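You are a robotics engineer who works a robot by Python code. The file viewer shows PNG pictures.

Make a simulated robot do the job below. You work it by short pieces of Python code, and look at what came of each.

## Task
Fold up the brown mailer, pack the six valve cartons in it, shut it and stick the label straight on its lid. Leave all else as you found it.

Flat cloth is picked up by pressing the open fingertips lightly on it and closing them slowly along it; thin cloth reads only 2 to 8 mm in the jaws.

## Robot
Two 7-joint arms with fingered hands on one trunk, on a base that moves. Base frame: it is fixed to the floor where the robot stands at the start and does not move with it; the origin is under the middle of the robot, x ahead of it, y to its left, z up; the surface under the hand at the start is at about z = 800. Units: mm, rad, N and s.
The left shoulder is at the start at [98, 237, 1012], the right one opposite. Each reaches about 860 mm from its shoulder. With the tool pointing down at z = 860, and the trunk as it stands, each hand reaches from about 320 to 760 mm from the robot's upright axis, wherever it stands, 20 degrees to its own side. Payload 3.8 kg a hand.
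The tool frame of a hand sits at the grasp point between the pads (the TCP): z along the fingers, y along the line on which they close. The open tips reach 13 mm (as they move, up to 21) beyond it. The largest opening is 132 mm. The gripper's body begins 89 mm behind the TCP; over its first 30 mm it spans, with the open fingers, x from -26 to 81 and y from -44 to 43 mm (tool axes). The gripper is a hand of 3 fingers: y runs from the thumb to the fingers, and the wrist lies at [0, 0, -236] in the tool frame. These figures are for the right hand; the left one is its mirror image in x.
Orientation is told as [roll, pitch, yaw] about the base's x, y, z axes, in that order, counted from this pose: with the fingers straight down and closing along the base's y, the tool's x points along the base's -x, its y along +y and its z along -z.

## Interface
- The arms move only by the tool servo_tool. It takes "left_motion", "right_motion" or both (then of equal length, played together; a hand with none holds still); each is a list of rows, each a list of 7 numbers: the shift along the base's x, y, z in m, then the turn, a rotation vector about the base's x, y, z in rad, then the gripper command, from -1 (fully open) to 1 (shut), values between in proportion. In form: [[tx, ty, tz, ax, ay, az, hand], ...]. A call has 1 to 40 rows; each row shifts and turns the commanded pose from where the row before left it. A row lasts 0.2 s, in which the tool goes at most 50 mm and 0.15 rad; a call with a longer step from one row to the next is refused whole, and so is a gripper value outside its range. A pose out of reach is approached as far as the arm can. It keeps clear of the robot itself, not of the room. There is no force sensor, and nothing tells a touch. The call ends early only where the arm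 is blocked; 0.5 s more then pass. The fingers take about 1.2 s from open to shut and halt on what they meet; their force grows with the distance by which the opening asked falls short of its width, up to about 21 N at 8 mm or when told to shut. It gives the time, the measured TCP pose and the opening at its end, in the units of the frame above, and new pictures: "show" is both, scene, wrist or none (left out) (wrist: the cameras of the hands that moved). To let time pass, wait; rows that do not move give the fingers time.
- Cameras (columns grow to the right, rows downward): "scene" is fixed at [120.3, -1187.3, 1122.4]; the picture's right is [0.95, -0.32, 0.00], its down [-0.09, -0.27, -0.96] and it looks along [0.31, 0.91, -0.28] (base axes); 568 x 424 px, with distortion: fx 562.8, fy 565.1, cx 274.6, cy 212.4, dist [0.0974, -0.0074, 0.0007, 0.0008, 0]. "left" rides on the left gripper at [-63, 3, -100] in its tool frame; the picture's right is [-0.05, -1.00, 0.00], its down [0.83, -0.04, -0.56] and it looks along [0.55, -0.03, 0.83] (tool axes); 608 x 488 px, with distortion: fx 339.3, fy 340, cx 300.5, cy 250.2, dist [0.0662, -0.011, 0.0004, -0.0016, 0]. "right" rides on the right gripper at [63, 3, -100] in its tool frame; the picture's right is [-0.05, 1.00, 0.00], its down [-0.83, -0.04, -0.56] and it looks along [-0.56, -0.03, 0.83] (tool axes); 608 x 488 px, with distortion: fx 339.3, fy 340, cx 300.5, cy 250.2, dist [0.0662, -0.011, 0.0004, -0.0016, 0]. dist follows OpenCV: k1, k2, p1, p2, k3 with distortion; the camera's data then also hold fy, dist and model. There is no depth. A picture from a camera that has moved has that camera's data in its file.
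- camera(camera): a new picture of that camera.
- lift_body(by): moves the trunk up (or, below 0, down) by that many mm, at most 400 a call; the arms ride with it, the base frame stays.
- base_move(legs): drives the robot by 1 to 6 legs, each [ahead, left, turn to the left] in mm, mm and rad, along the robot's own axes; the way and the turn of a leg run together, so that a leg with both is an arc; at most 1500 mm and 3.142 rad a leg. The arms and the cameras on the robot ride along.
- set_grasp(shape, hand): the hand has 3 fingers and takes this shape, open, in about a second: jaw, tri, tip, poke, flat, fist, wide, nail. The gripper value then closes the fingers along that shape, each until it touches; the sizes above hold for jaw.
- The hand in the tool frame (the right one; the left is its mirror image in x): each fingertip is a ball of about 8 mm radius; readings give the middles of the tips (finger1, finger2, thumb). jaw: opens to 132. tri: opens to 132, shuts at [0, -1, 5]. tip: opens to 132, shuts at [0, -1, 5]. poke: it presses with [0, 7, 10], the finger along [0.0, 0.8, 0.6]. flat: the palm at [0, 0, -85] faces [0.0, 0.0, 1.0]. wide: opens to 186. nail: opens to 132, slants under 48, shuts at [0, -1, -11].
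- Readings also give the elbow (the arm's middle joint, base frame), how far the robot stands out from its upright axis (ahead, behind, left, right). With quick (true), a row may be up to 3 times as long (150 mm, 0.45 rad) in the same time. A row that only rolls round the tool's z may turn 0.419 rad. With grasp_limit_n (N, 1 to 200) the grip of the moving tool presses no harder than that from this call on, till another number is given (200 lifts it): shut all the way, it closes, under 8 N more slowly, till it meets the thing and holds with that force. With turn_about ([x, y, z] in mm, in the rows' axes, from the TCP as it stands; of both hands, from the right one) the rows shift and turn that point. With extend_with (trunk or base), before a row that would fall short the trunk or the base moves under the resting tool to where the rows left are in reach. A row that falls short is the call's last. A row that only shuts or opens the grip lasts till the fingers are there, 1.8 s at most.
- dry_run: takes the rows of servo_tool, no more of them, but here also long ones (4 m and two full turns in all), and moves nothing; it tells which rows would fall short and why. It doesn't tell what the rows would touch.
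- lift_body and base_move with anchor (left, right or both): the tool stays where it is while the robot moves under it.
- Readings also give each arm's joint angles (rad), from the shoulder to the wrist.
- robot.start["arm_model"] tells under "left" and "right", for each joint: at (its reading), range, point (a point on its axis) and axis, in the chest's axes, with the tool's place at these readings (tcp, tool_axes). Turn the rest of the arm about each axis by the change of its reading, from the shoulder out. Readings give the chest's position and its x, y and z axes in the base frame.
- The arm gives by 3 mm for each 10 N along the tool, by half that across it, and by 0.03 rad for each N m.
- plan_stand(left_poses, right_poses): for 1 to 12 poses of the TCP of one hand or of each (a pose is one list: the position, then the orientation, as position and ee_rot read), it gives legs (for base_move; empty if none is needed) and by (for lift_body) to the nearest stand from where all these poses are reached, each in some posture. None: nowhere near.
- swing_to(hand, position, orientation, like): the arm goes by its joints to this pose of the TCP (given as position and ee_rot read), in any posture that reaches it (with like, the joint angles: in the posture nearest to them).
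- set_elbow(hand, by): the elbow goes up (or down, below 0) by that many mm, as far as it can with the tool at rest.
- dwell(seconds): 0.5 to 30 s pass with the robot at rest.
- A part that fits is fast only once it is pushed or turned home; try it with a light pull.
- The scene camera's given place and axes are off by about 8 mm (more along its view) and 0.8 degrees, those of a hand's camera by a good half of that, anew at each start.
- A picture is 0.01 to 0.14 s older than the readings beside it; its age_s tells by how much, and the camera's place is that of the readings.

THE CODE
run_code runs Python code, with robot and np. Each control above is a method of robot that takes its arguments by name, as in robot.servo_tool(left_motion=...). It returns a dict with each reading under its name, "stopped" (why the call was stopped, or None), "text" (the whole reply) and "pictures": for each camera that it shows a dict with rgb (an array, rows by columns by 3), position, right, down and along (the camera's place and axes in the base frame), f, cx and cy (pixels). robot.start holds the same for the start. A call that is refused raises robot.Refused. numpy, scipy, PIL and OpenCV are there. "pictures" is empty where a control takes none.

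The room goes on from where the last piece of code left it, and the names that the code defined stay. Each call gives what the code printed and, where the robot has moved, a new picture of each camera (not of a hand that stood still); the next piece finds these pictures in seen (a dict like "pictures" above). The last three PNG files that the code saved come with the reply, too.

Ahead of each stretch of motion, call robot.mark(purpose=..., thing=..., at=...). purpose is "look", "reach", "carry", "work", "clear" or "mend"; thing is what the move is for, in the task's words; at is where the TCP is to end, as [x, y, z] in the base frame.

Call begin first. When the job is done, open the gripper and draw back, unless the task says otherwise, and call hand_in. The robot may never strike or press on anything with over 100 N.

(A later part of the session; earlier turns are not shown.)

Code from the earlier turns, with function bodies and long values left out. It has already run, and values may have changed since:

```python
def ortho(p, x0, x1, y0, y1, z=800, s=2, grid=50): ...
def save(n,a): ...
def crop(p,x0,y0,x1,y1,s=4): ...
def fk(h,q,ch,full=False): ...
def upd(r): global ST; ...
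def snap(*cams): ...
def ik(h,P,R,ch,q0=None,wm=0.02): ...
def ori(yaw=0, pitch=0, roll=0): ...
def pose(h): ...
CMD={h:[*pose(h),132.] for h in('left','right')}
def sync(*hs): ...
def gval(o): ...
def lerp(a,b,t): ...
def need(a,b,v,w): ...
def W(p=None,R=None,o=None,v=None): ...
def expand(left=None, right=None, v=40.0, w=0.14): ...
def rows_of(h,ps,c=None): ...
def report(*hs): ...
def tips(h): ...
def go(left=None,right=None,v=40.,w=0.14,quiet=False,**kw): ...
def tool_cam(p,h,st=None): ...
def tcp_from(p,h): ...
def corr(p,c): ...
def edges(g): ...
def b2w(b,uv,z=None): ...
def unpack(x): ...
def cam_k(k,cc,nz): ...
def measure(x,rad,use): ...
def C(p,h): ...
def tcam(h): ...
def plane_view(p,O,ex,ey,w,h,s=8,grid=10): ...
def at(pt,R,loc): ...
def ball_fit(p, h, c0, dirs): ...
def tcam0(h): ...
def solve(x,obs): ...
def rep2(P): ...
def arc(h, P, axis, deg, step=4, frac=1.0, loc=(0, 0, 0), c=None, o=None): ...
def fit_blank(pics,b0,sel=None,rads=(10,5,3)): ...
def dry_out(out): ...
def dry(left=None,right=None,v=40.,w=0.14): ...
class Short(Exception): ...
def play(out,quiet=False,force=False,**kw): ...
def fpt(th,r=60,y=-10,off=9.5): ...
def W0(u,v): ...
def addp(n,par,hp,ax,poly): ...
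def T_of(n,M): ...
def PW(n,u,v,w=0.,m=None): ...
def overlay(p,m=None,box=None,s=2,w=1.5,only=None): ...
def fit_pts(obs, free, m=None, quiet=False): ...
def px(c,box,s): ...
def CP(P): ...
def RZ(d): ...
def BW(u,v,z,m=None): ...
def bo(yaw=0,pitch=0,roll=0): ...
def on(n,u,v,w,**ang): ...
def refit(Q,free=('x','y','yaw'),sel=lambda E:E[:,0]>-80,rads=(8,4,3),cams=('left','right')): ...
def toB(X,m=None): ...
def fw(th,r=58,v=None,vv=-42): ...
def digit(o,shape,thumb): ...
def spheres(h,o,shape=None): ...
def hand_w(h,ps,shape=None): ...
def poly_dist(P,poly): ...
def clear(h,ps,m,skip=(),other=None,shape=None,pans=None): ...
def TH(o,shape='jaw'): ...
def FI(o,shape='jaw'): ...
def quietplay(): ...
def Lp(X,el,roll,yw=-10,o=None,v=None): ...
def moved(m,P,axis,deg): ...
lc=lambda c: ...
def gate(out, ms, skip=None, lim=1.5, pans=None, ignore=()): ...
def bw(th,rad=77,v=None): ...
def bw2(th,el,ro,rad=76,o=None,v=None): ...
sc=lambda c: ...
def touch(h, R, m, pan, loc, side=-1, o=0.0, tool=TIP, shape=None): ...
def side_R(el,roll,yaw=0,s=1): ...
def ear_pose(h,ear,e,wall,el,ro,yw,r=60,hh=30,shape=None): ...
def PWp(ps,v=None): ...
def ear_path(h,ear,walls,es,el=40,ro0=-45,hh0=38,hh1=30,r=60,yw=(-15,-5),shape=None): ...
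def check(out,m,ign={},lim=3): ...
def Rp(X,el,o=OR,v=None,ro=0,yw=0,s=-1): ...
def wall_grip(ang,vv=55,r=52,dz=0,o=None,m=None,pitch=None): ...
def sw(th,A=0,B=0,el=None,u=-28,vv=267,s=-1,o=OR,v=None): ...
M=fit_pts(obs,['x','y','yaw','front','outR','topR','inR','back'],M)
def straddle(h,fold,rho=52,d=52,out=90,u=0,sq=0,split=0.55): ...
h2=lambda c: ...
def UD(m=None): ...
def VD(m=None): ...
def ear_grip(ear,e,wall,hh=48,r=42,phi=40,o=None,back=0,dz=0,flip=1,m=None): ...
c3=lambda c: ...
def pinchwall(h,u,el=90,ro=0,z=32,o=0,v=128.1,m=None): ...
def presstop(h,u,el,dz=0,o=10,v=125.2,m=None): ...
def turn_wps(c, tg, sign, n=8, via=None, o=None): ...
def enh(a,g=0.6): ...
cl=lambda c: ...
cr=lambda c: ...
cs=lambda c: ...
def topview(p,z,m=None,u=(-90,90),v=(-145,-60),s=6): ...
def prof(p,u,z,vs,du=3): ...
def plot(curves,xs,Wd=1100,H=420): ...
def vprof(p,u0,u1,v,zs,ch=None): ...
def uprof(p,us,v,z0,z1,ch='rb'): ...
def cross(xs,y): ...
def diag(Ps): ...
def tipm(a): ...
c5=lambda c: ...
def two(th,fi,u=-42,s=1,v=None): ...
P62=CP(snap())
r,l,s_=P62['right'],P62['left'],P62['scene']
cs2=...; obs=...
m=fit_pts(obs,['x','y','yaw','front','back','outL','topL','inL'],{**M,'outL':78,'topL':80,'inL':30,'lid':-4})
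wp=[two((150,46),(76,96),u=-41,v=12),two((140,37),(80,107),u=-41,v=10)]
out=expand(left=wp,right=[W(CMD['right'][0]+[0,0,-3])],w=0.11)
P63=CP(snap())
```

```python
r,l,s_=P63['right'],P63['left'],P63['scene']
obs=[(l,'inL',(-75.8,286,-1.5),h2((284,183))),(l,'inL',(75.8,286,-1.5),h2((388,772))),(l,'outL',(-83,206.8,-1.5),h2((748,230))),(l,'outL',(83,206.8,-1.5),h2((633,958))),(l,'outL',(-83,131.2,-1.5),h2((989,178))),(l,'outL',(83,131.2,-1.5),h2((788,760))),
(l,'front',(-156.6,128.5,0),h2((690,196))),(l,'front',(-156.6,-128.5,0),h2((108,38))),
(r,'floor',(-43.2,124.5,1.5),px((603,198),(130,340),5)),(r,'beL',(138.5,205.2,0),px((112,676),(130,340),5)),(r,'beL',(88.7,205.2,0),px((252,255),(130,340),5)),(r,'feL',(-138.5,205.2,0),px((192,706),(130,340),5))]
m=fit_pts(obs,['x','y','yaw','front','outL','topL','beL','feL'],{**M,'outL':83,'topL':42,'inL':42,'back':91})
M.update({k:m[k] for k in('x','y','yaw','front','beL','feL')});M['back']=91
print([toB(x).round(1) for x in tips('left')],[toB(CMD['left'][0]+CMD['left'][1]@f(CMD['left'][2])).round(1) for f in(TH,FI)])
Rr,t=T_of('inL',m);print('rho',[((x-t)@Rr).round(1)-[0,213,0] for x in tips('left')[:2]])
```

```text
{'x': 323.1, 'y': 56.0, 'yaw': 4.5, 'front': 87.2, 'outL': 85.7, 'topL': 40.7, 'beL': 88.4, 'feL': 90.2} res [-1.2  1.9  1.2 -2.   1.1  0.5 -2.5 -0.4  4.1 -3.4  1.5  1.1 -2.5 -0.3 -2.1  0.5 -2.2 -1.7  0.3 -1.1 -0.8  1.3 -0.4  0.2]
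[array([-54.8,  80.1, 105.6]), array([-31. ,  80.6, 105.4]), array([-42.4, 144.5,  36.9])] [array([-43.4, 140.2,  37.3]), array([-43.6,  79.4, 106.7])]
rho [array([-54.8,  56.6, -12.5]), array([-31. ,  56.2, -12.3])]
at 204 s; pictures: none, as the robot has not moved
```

```python
def fing(f,rho,out=91,off=-10.5):
    x=toB(PW('inL',0,213+rho,off,{**M,'outL':out,'topL':f/2,'inL':f/2}));return (x[1],x[2])
print([np.round(fing(f,57)) for f in(74,85,100,115,130,145,160,170,180)])
wp=[two((135,37),fing(74,57),u=-42,v=6)]+[two((136,z),fing(f,57),u=-42,v=12) for f,z in((85,36),(100,34),(115,32))]
robot.mark(purpose='work',thing='left inner wall of the mailer',at=wp[-1][0].round().tolist())
go(left=wp,w=0.11);report('right')
M.update(outL=90,topL=58,inL=57)
P64=CP(snap());print([toB(x).round(1) for x in tips('left')])
save('b.png',overlay(P64['left'],s=2));save('a.png',enh(overlay(P64['right'],box=(130,340,330,488),s=5),0.5))
```

```text
[array([ 74., 107.]), array([69., 96.]), array([67., 81.]), array([69., 65.]), array([74., 50.]), array([83., 38.]), array([95., 28.]), array([104.,  23.]), array([114.,  20.])]
left pos [271.8 158.8 851.8] err [-1.3  2.3 -0.9] rot err [1.5 0.3 0. ] open 59.1 tips [[-12.0, 37.7, 4.5], [11.6, 37.2, 4.6], [-0.1, -38.9, 4.0]] 
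    q [0.709, 0.84, -0.539, 2.096, -1.897, 1.52, 2.683] elb [91.4, 485.2, 981.9] t 206.1
right pos [241.2  32.2 855.1] err [ 2.9 -0.6  3.5] rot err [ 0.   0.  -0.1] open 2.0 tips [[12.5, 7.3, 4.0], [-12.1, 7.0, 5.0], [-0.4, -6.9, 2.8]] 
    q [1.389, 0.56, -1.237, 1.953, 1.278, -1.613, -1.583] elb [235.1, -265.1, 1085.5] t 206.1
[array([-55. ,  70.3,  63.4]), array([-31.4,  70.7,  63.1]), array([-43.3, 140.2,  32. ])]
at 206 s; pictures: scene, left, b.png, a.png
```

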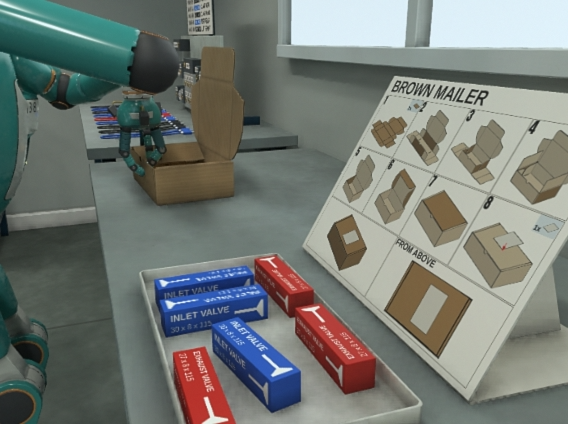

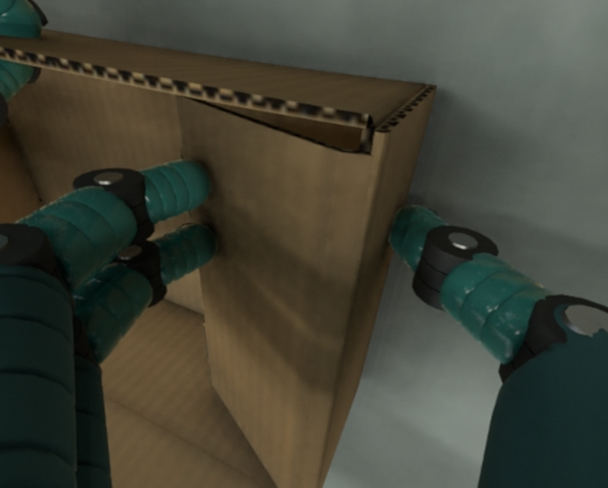

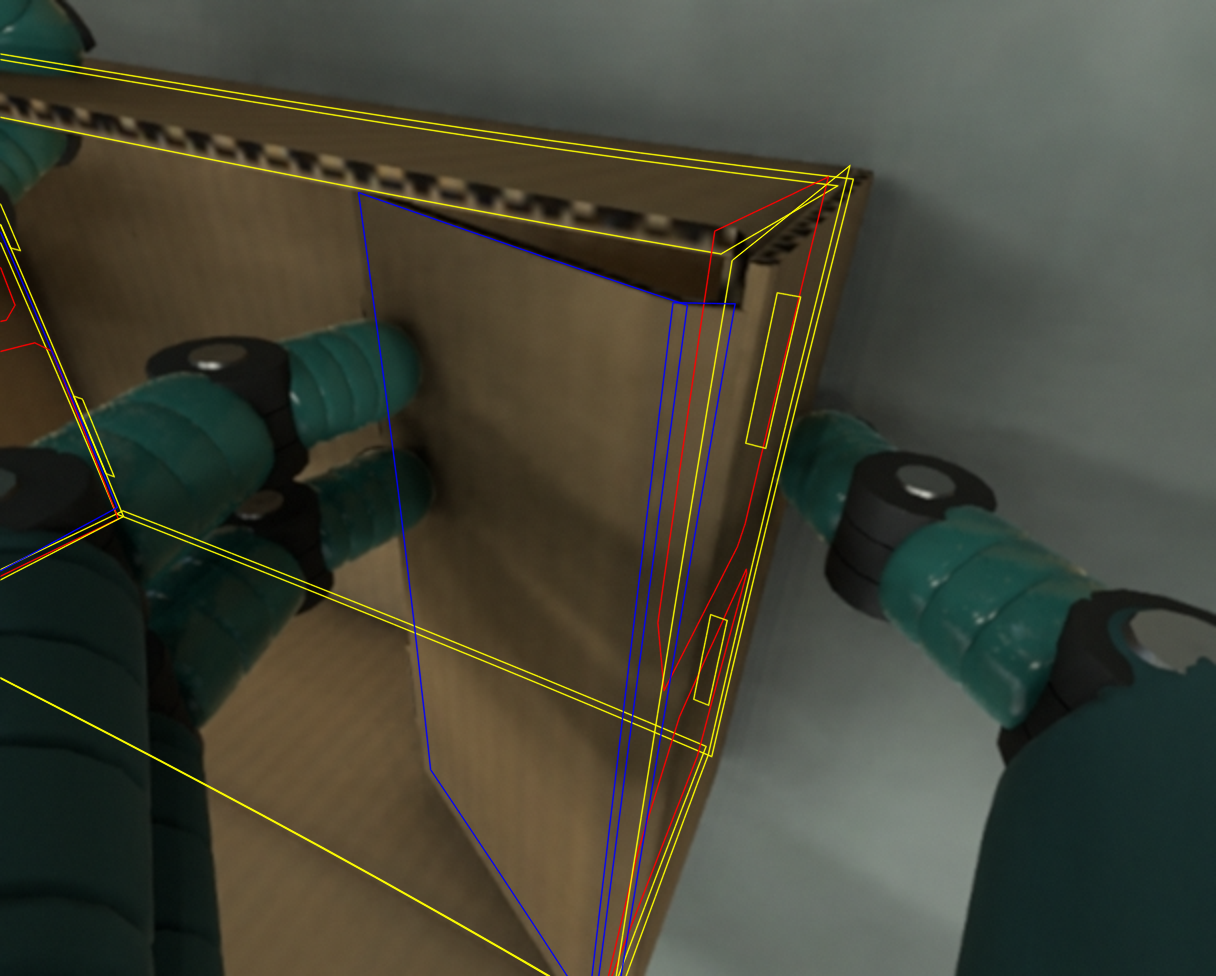

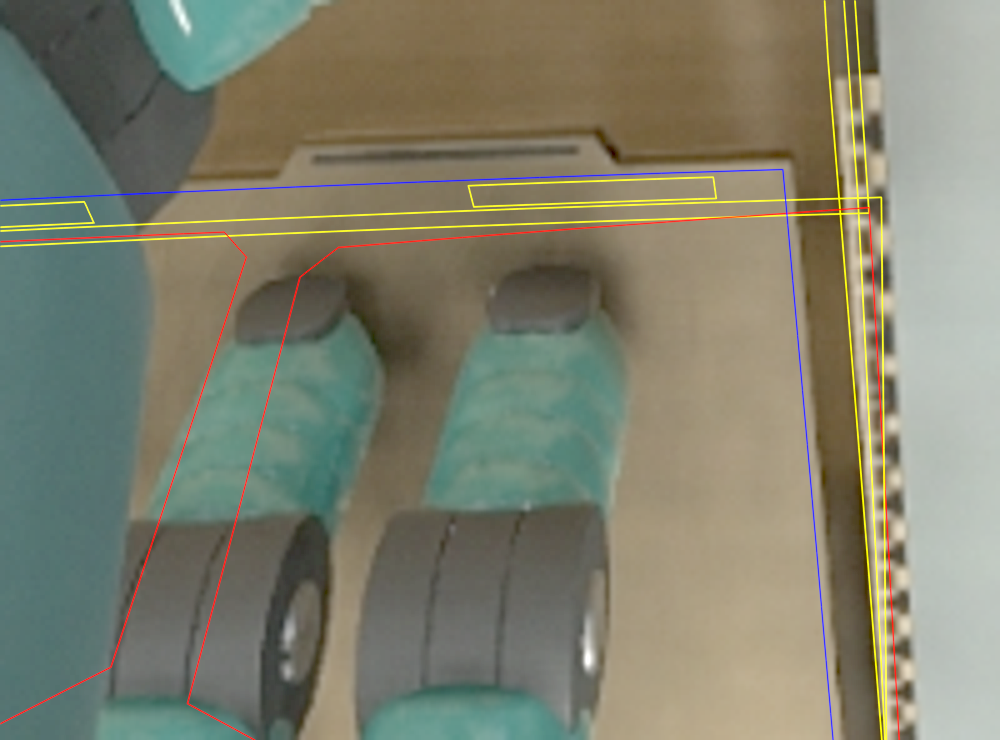

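```python
CMD['left'][1]=pose('left')[1]
wp=[two((137,z),np.array(fing(f,rho,off=-10))+[dv,0],u=-42,v=v_) for f,rho,z,dv,v_ in((130,57,30,1,12),(145,56,28,1.5,12),(160,55,26,2.5,9),(170,54,25,3.5,8))]
fin=pinchwall('left',-42,z=29,o=2,v=128.3);wp+=[PWp(fin,8),W(o=0)]
print([toB(w_[0]).round() for w_ in wp[:-1]])
robot.mark(purpose='work',thing='left inner wall of the mailer',at=fin[0].round().tolist())
go(left=wp,w=0.11);report('right')
M.update(outL=90,topL=90,inL=90)
P65=CP(snap());print([toB(x).round(1) for x in tips('left')])
save('b.png',overlay(P65['left'],s=2));save('a.png',enh(overlay(P65['right'],box=(130,340,330,488),s=5),0.5))
```

```text
[array([-42., 107.,  44.]), array([-42., 112.,  38.]), array([-42., 118.,  32.]), array([-42., 123.,  30.]), array([-42., 128.,  29.])]
left pos [272.9 178.3 830. ] err [ 1.7 -2.4  1. ] rot err [-0.5 -0.2 -0. ] open 26.7 tips [[-12.1, 21.7, 4.8], [12.4, 22.0, 4.9], [-0.6, -16.7, 1.7]] 
    q [0.92, 0.752, -0.791, 2.039, -2.065, 1.827, 2.861] elb [147.3, 441.3, 1001.3] t 208.5
right pos [240.2  35.2 852.5] err [1.9 2.4 0.9] rot err [ 0.3 -0.  -0.1] open 2.0 tips [[12.5, 7.3, 4.0], [-12.1, 7.0, 5.0], [-0.4, -6.9, 2.8]] 
    q [1.391, 0.559, -1.237, 1.951, 1.276, -1.609, -1.583] elb [232.9, -268.9, 1083.8] t 208.5
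[array([-52.6, 104.1,  25.4]), array([-28.1, 103.8,  25.3]), array([-41. , 142.5,  28.1])]
at 209 s; pictures: scene, left, b.png, a.png
```

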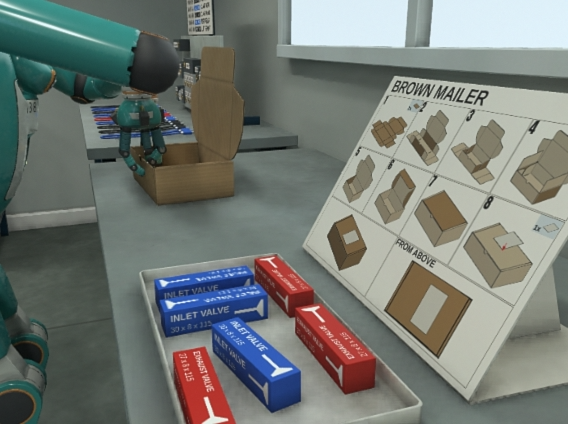

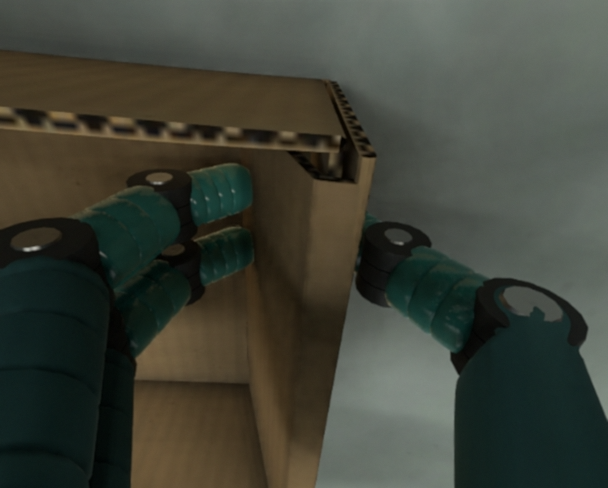

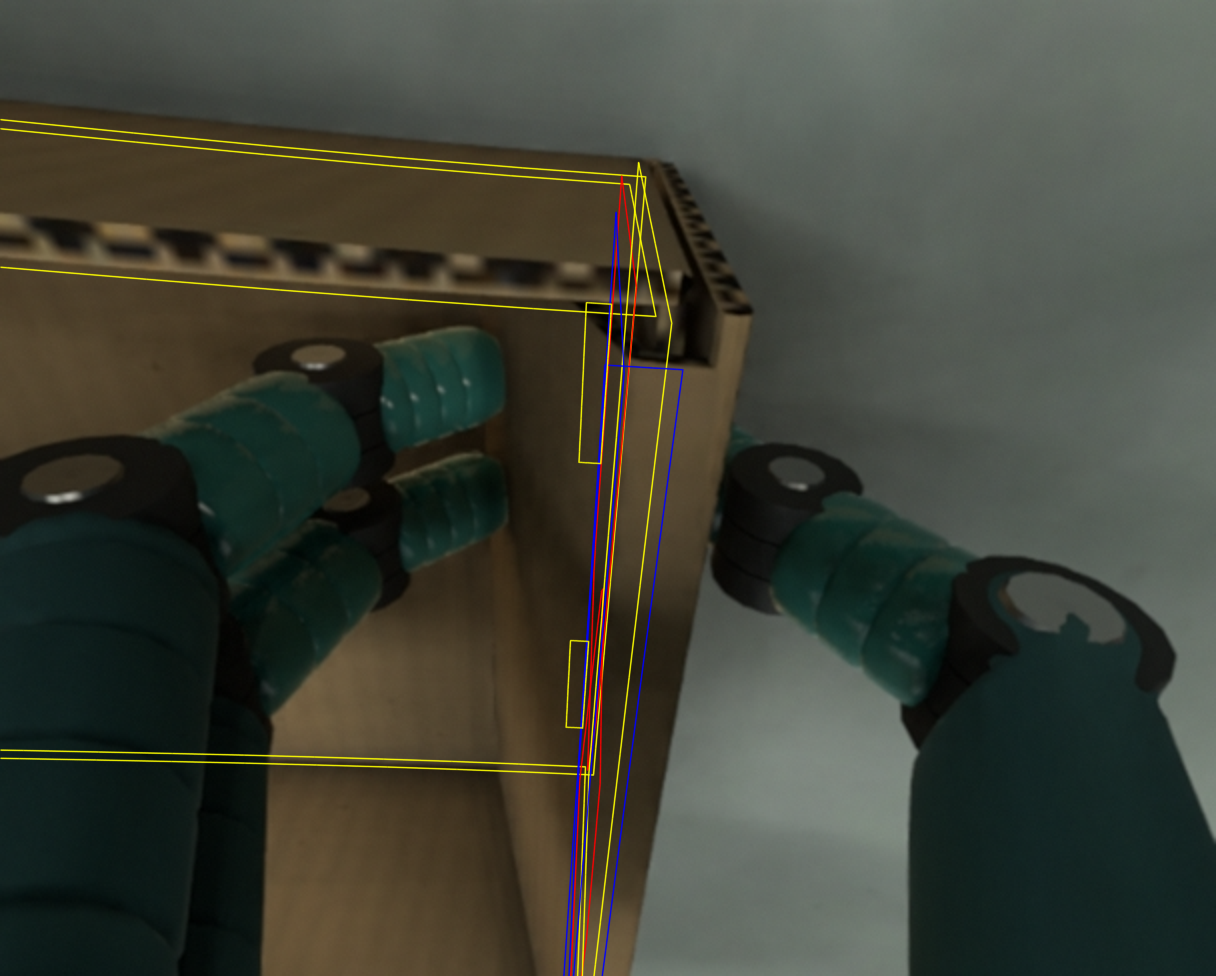

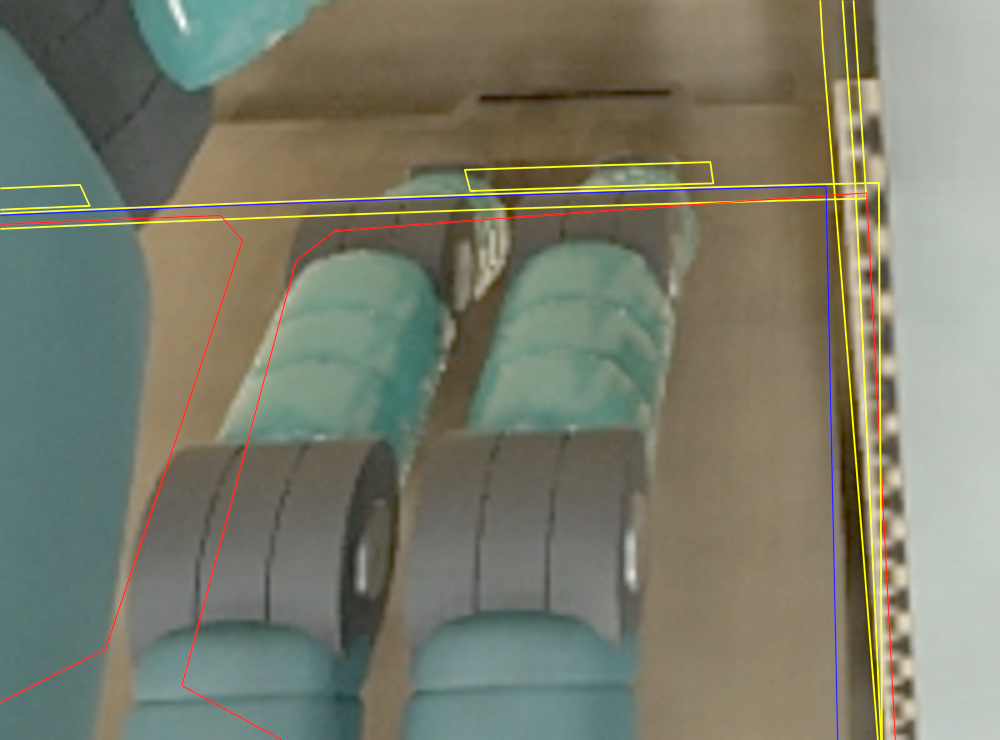

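```python
w1=pinchwall('left',-42,el=82,z=34,o=0,v=129.5)
robot.mark(purpose='work',thing='left inner wall of the mailer',at=w1[0].round().tolist())
go(left=[PWp(w1,3),W(),W()],w=0.045);report('right')
P66=CP(snap());print([toB(x).round(1) for x in tips('left')])
save('b.png',overlay(P66['left'],s=2));save('a.png',enh(overlay(P66['right'],box=(130,340,330,488),s=5),0.5))
```

```text
left pos [271.6 183.2 831.1] err [ 0.6  0.7 -2.9] rot err [ 0.   0.1 -0.2] open 13.7 tips [[-11.8, 10.9, 4.8], [11.7, 11.5, 4.6], [-0.5, -9.7, 1.1]] 
    q [0.836, 0.815, -0.702, 2.072, -2.016, 1.716, 2.787] elb [122.4, 470.0, 1000.0] t 210.2
right pos [241.   32.7 853.4] err [ 2.7 -0.1  1.8] rot err [ 0.2 -0.  -0.1] open 2.0 tips [[12.5, 7.3, 4.0], [-12.1, 7.0, 5.0], [-0.4, -6.9, 2.8]] 
    q [1.389, 0.56, -1.239, 1.955, 1.276, -1.611, -1.58] elb [232.8, -266.6, 1085.4] t 210.2
[array([-53.2, 119.4,  27.9]), array([-29.7, 118.7,  28.1]), array([-41.8, 140.3,  28.7])]
at 210 s; pictures: scene, left, b.png, a.png
```

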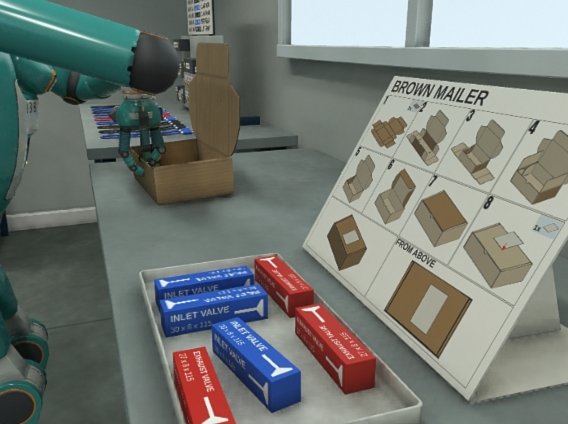

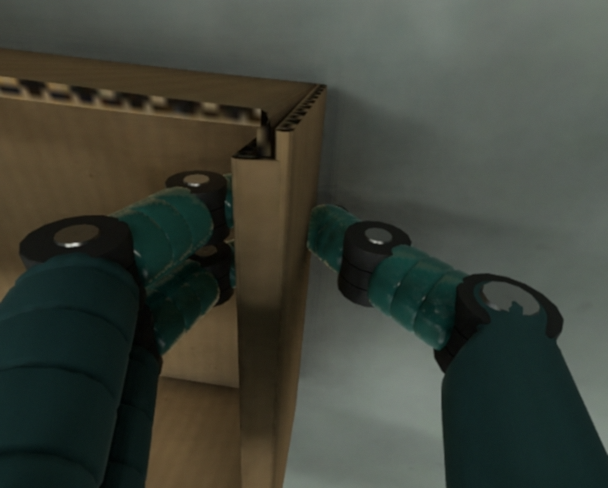

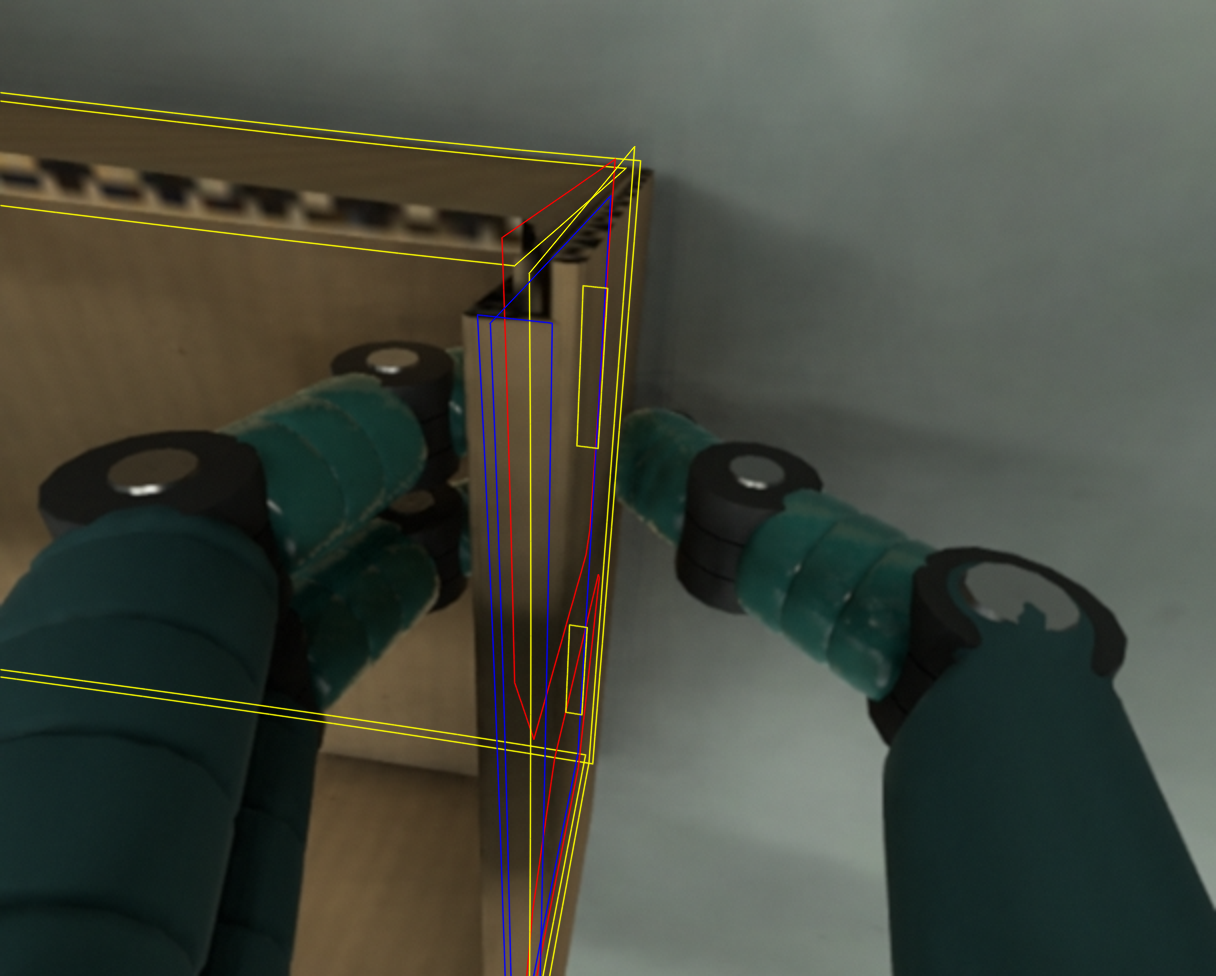

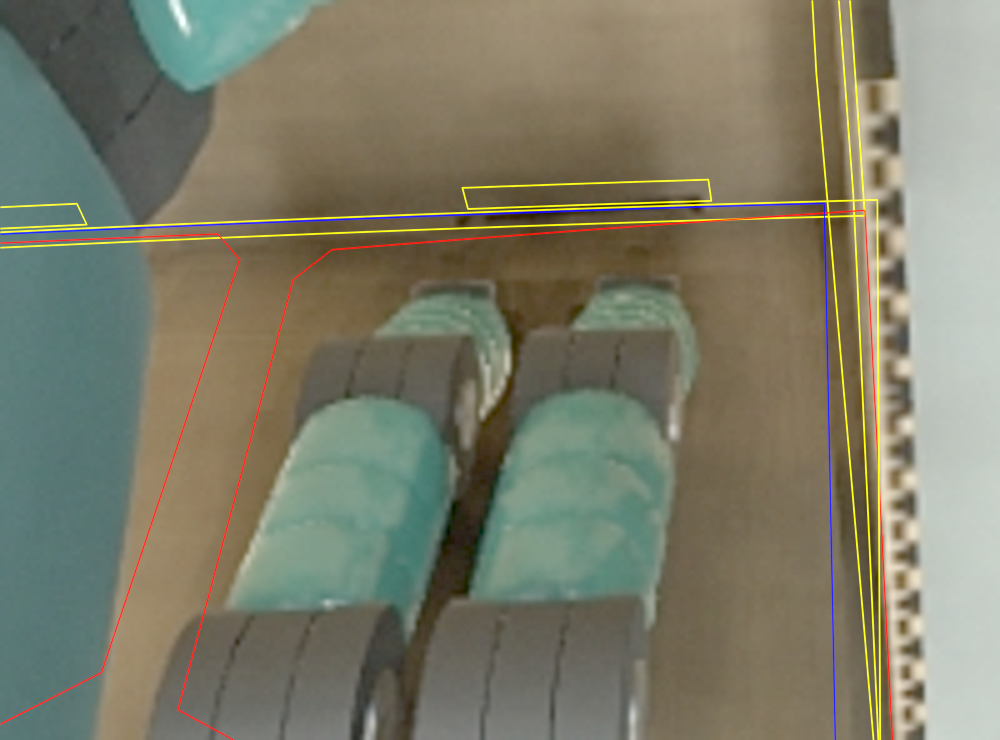

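```python
M.update(y=57.0,lid=-3,back=91)
sync('right');CMD['right'][0]=CMD['right'][0]+[-1,0.5,-2]
Ls=pinchwall('left',-42,el=88,z=28.5,o=0,v=128.3)
ps=presstop('right',34,60,dz=12);mid=[ps[0]-VD()*50+[0,0,12],ps[1],10]
pr,Rr_=CMD['right'][:2];up=pr+[-2,0,52]
wp=[W(o=26),W(up,None,28,30)]+turn_wps([up,Rr_],mid,0,n=4,o=(28,10))+[PWp(ps,20)]
out=expand(right=wp,left=[W(Ls[0],Ls[1],0,3)],w=0.148)
print(len(out['right']),sorted([(c[1][0],i,c[0],c[1][1]) for i,p_ in enumerate(out['right']) for c in clear('right',p_,M,other=[Ls[0],Ls[1],6])[:1] if i>2])[:4])
check({'right':out['right'][5:]},M,lim=6)
robot.mark(purpose='reach',thing='top of the left side wall',at=ps[0].round().tolist())
play(out)
P67=CP(snap());print([toB(x).round(1) for x in tips('right')])
save('b.png',overlay(P67['left'],s=2));save('a.png',overlay(P67['right'],s=2))
```

```text
19 [(12.0, 18, 'topL', 'f1tip'), (12.5, 5, 'front', 'f1tip'), (15.4, 6, 'front', 'f1tip'), (16.1, 4, 'front', 'f1tip')]
clearance [(12.0, 'right', 13, 'topL', 'f1tip'), (12.5, 'right', 0, 'front', 'f1tip'), (15.4, 'right', 1, 'front', 'f1tip')]
left pos [271.6 182.1 830.1] err [0.4 0.3 1.6] rot err [-0.6 -0.4 -0.3] open 11.2 tips [[-11.8, 10.9, 4.8], [11.7, 11.5, 4.6], [-0.3, -10.2, 1.9]] 
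    q [0.894, 0.777, -0.764, 2.053, -2.054, 1.794, 2.834] elb [139.2, 452.4, 1000.3] t 214.5
right pos [349.9 171.2 893.6] err [ 1.6  0.7 -3.2] rot err [-0.1  0.2  0.4] open 10.1 tips [[11.8, 13.2, 4.8], [-11.7, 13.0, 5.0], [0.3, -14.6, 3.5]] 
    q [1.307, 0.332, -0.904, 1.429, 1.314, -1.333, -0.478] elb [229.2, -205.6, 1044.2] t 214.5
[array([ 23.8, 125.5,  96.1]), array([ 47.3, 125.6,  95.7]), array([ 35.4, 100.8,  83.3])]
at 215 s; pictures: scene, right, left, b.png, a.png
```

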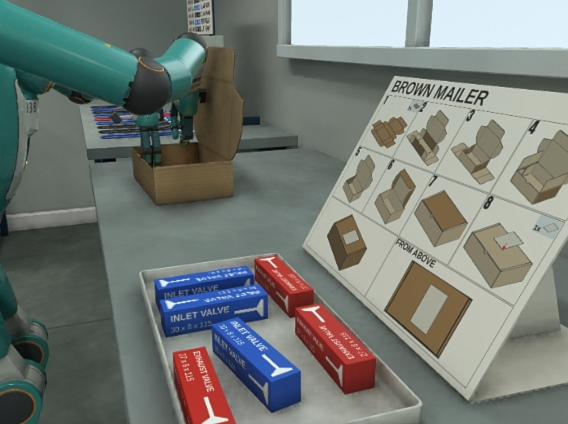

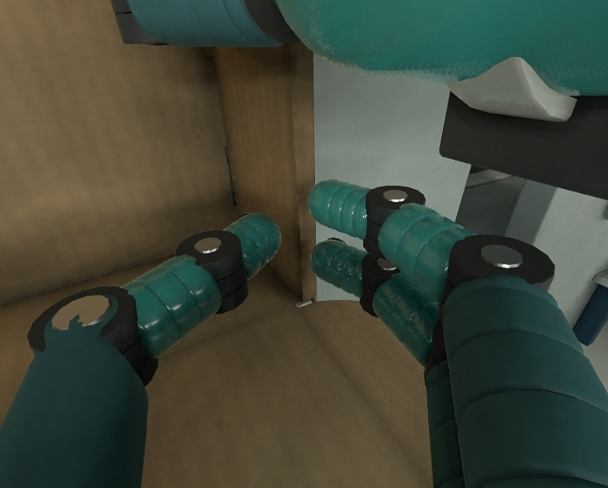

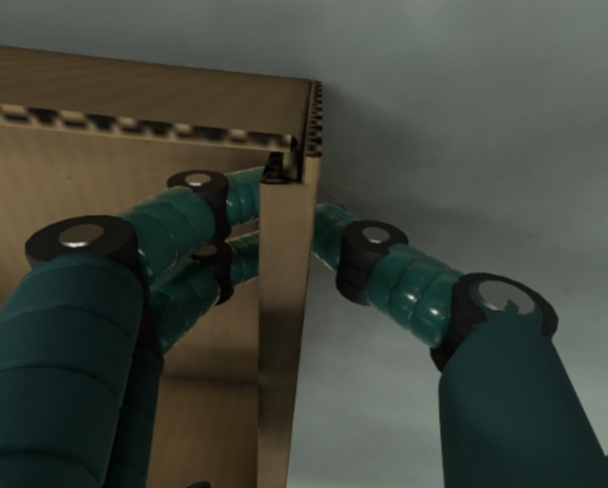

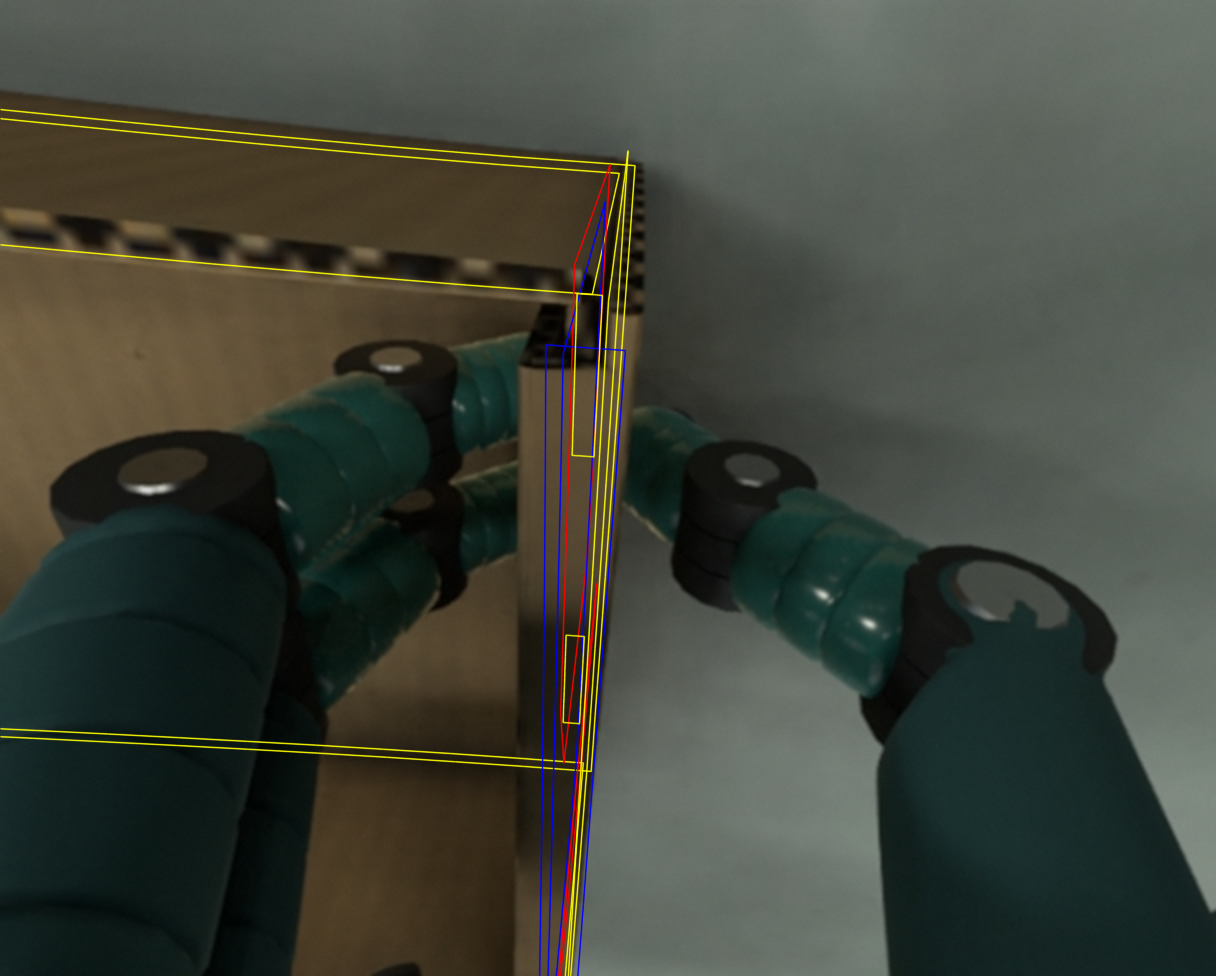

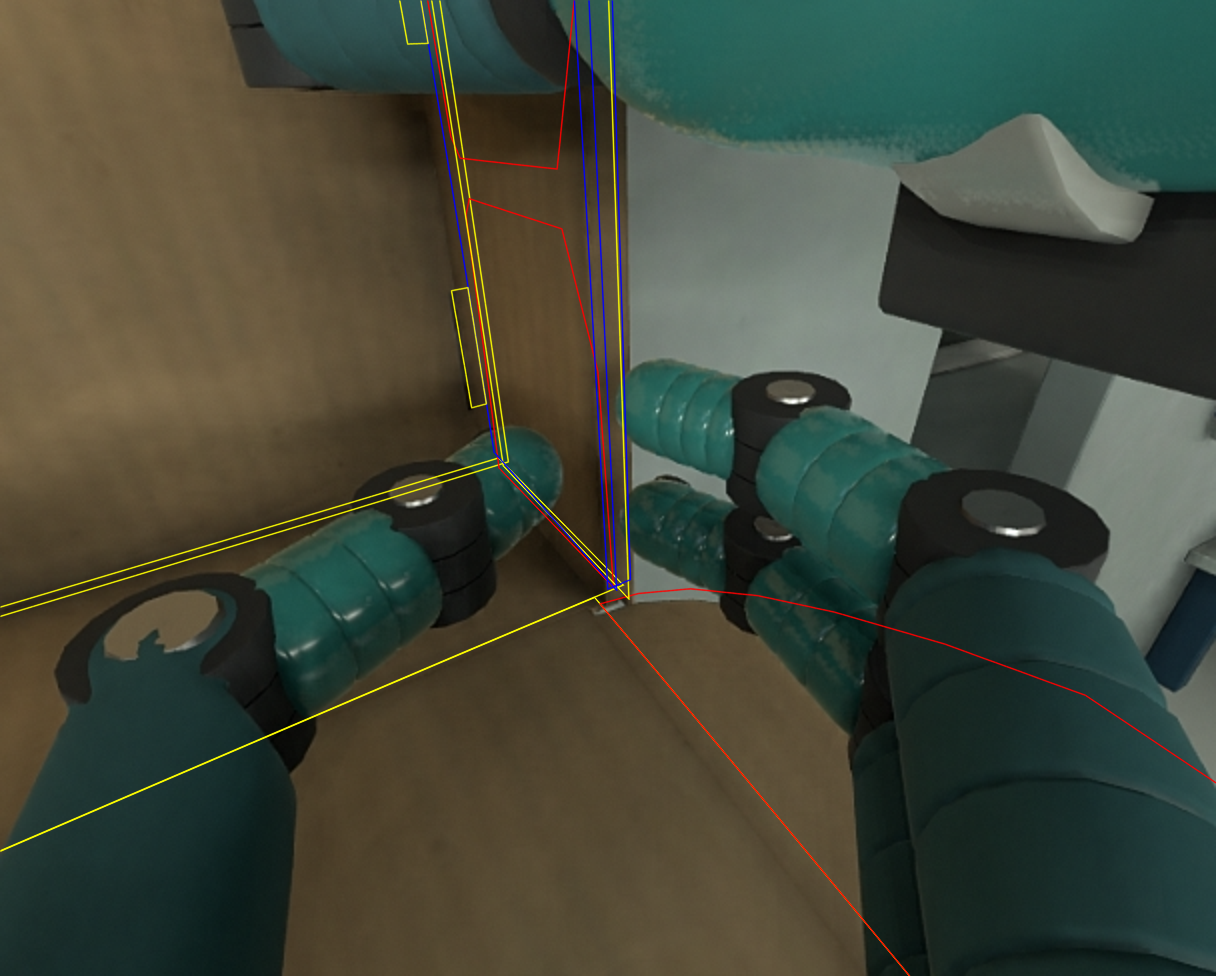

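```python
vs=np.arange(112,142,0.1)
a=plot([prof(P67['right'],10,878.7,vs,2),prof(P67['right'],20,878.7,vs,2)],vs,H=300);b=plot([prof(P67['left'],u,878.7,vs) for u in(-60,10,25)],vs,H=300)
save('a.png',np.vstack([a,b]));save('b.png',enh(crop(P67['right'],205,130,255,220,10)))
print(toB(P67['right']['position']),toB(P67['left']['position']))
```

```text
[-24.28861924  67.66781446 182.26297385] [-98.77617133 130.85136269 126.21979881]
at 215 s; pictures: a.png, b.png
```

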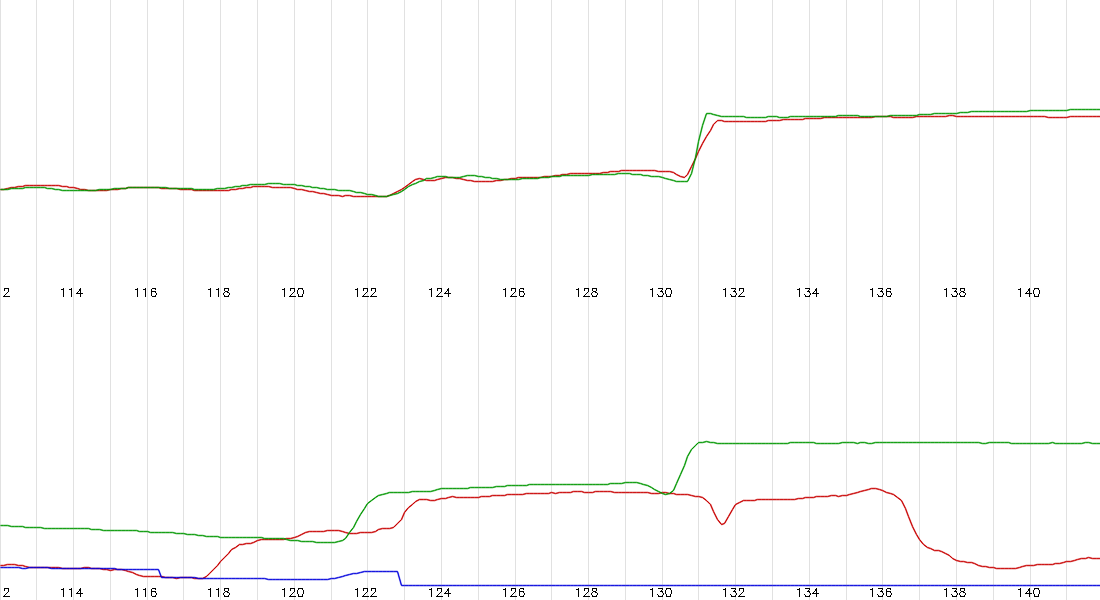

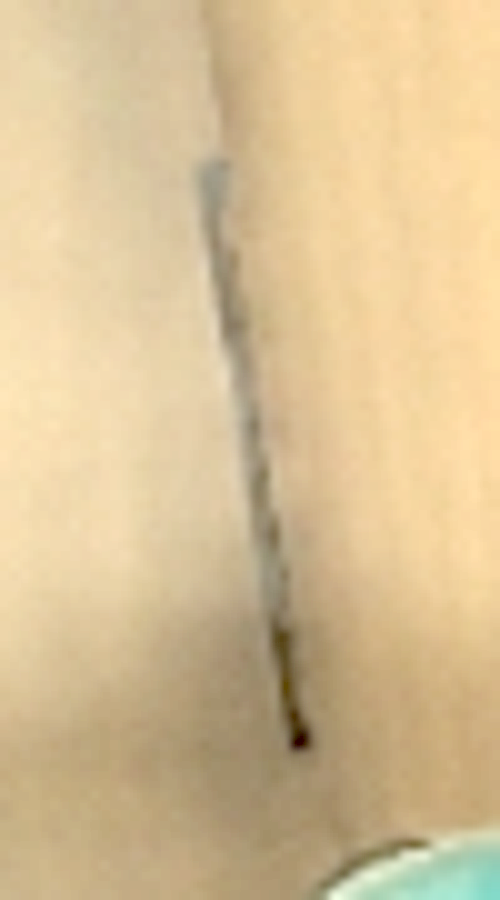

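```python
pr=CMD['right'][0].copy()-VD()*3.6;pl=CMD['left'][0].copy()
robot.mark(purpose='work',thing='top of the left inner wall',at=(pr+[0,0,-26]).round().tolist())
go(right=[W(pr+[0,0,-7],v=5),W(pr+[0,0,-19],v=5),W(pr+[0,0,-26],v=3),W(),W()],left=[W(),W(pl+[0,0,-2]),W(pl+[0,0,0],None,14),W(),W()],tol=22)
print([toB(x).round(1) for x in tips('right')])
Pq=CP(snap('right','left'))
robot.mark(purpose='clear',thing='left side wall of the mailer',at=(pr+[0,0,4]).round().tolist())
go(right=[W(pr+[0,0,-9],v=5),W(pr+[0,0,4]-VD()*4,v=12)],left=[W(o=30),W()],tol=22)
P68=CP(snap())
a=plot([prof(P['right'],12,878.7,vs,2) for P in(P67,Pq,P68)],vs,H=300);b=plot([prof(P['left'],10,878.7,vs) for P in(P67,Pq,P68)],vs,H=300)
save('a.png',np.vstack([a,b]));save('b.png',np.hstack([enh(crop(P['right'],205,125,255,225,8)) for P in(P67,Pq,P68)]))
```

```text
left pos [270.2 182.  826.6] err [-1.   0.2 -1.9] rot err [-0.5 -0.3 -0.3] open 13.8 tips [[-11.0, 11.8, 4.4], [12.6, 13.0, 5.8], [-0.2, -12.2, 2.2]] 
    q [0.894, 0.773, -0.77, 2.049, -2.059, 1.792, 2.834] elb [139.5, 453.3, 999.8] t 217.0
right pos [349.2 166.6 882.7] err [ 0.6 -0.3 11.9] rot err [ 1.8 -0.1  0.6] open 10.7 tips [[12.1, 14.5, 6.5], [-11.7, 14.4, 6.3], [0.3, -14.6, 3.5]] 
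    q [1.265, 0.346, -0.902, 1.442, 1.306, -1.295, -0.508] elb [219.6, -216.9, 1035.4] t 217.0
[array([ 22.3, 122.8,  84.7]), array([ 46.1, 122.9,  85. ]), array([34.5, 96.6, 72. ])]
left pos [273.  182.2 828.8] err [1.8 0.4 0.3] rot err [-0.5 -0.3 -0.3] open 29.9 tips [[-12.0, 23.1, 5.7], [11.5, 23.4, 4.9], [0.1, -23.2, 3.2]] 
    q [0.895, 0.773, -0.768, 2.051, -2.059, 1.794, 2.836] elb [135.9, 451.5, 1001.5] t 219.4
right pos [349.8 161.8 898.4] err [ 0.9 -1.1 -2.4] rot err [0.1 0.1 0.3] open 10.1 tips [[11.7, 13.9, 4.7], [-11.1, 12.9, 5.2], [0.3, -14.6, 3.5]] 
    q [1.299, 0.358, -0.89, 1.466, 1.319, -1.347, -0.471] elb [226.2, -216.8, 1043.3] t 219.4
at 219 s; pictures: scene, right, left, a.png, b.png
```

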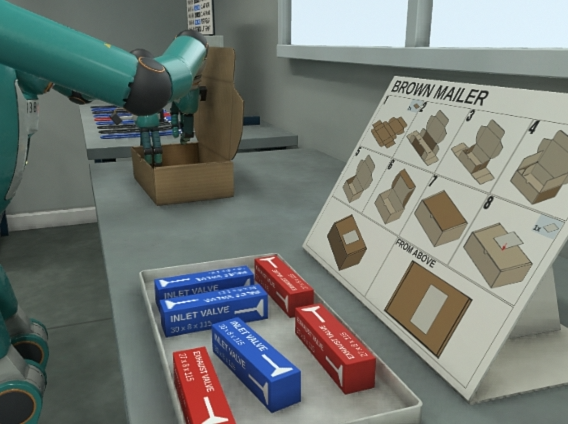

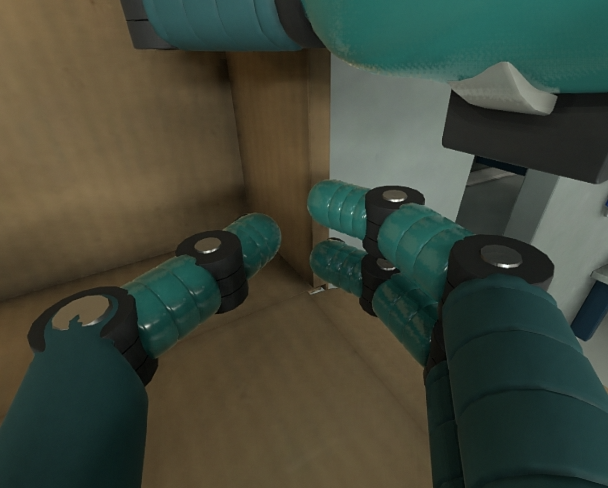

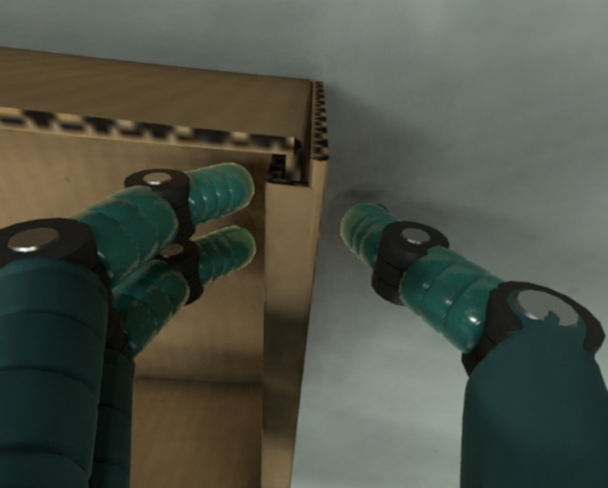

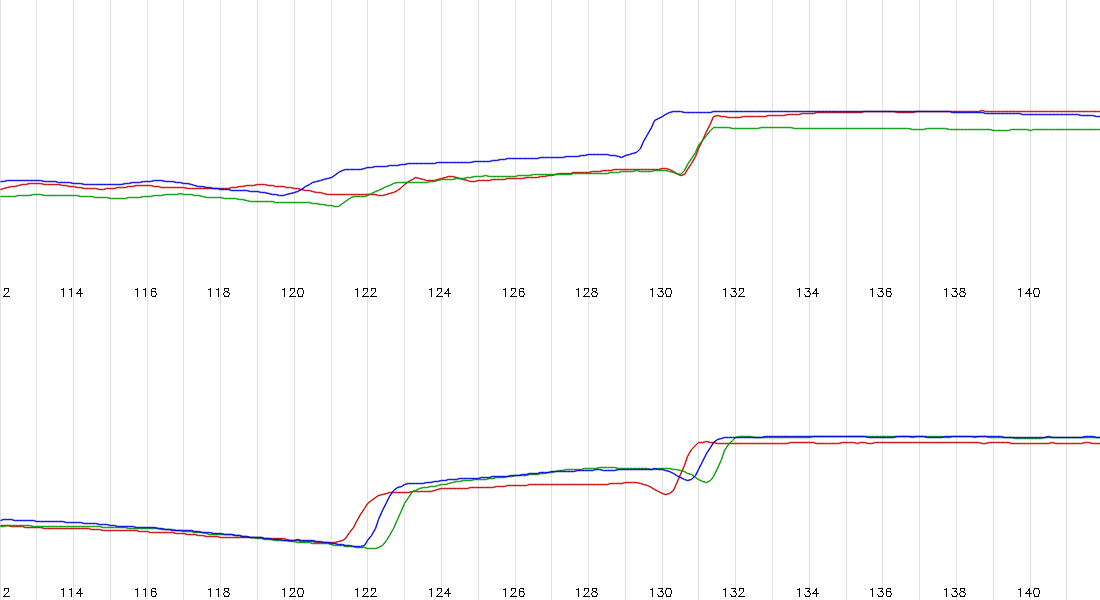

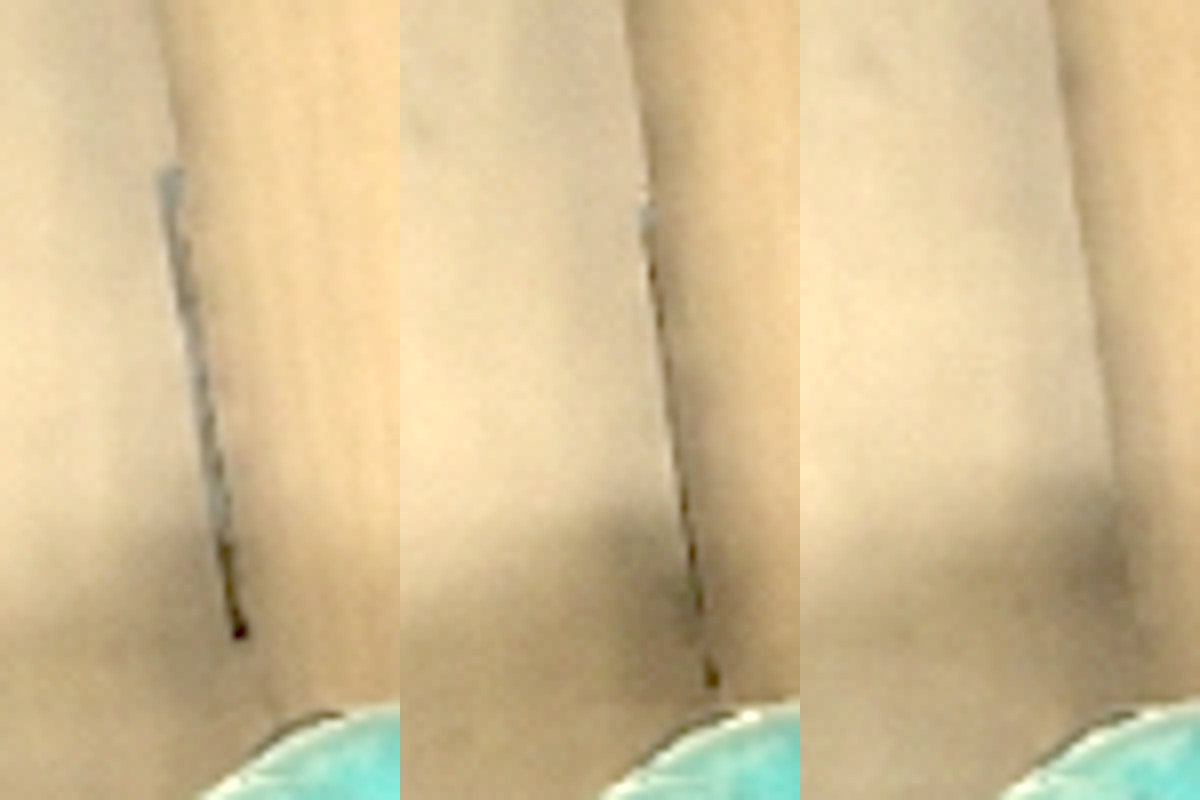

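```python
s_=P68['scene']
save('a.png',crop(s_,130,240,430,424,4))
save('b.png',ortho(s_,130,480,-900,-380,z=838,s=2,grid=50))
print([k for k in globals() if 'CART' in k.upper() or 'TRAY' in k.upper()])
```

```text
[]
at 219 s; pictures: a.png, b.png
```

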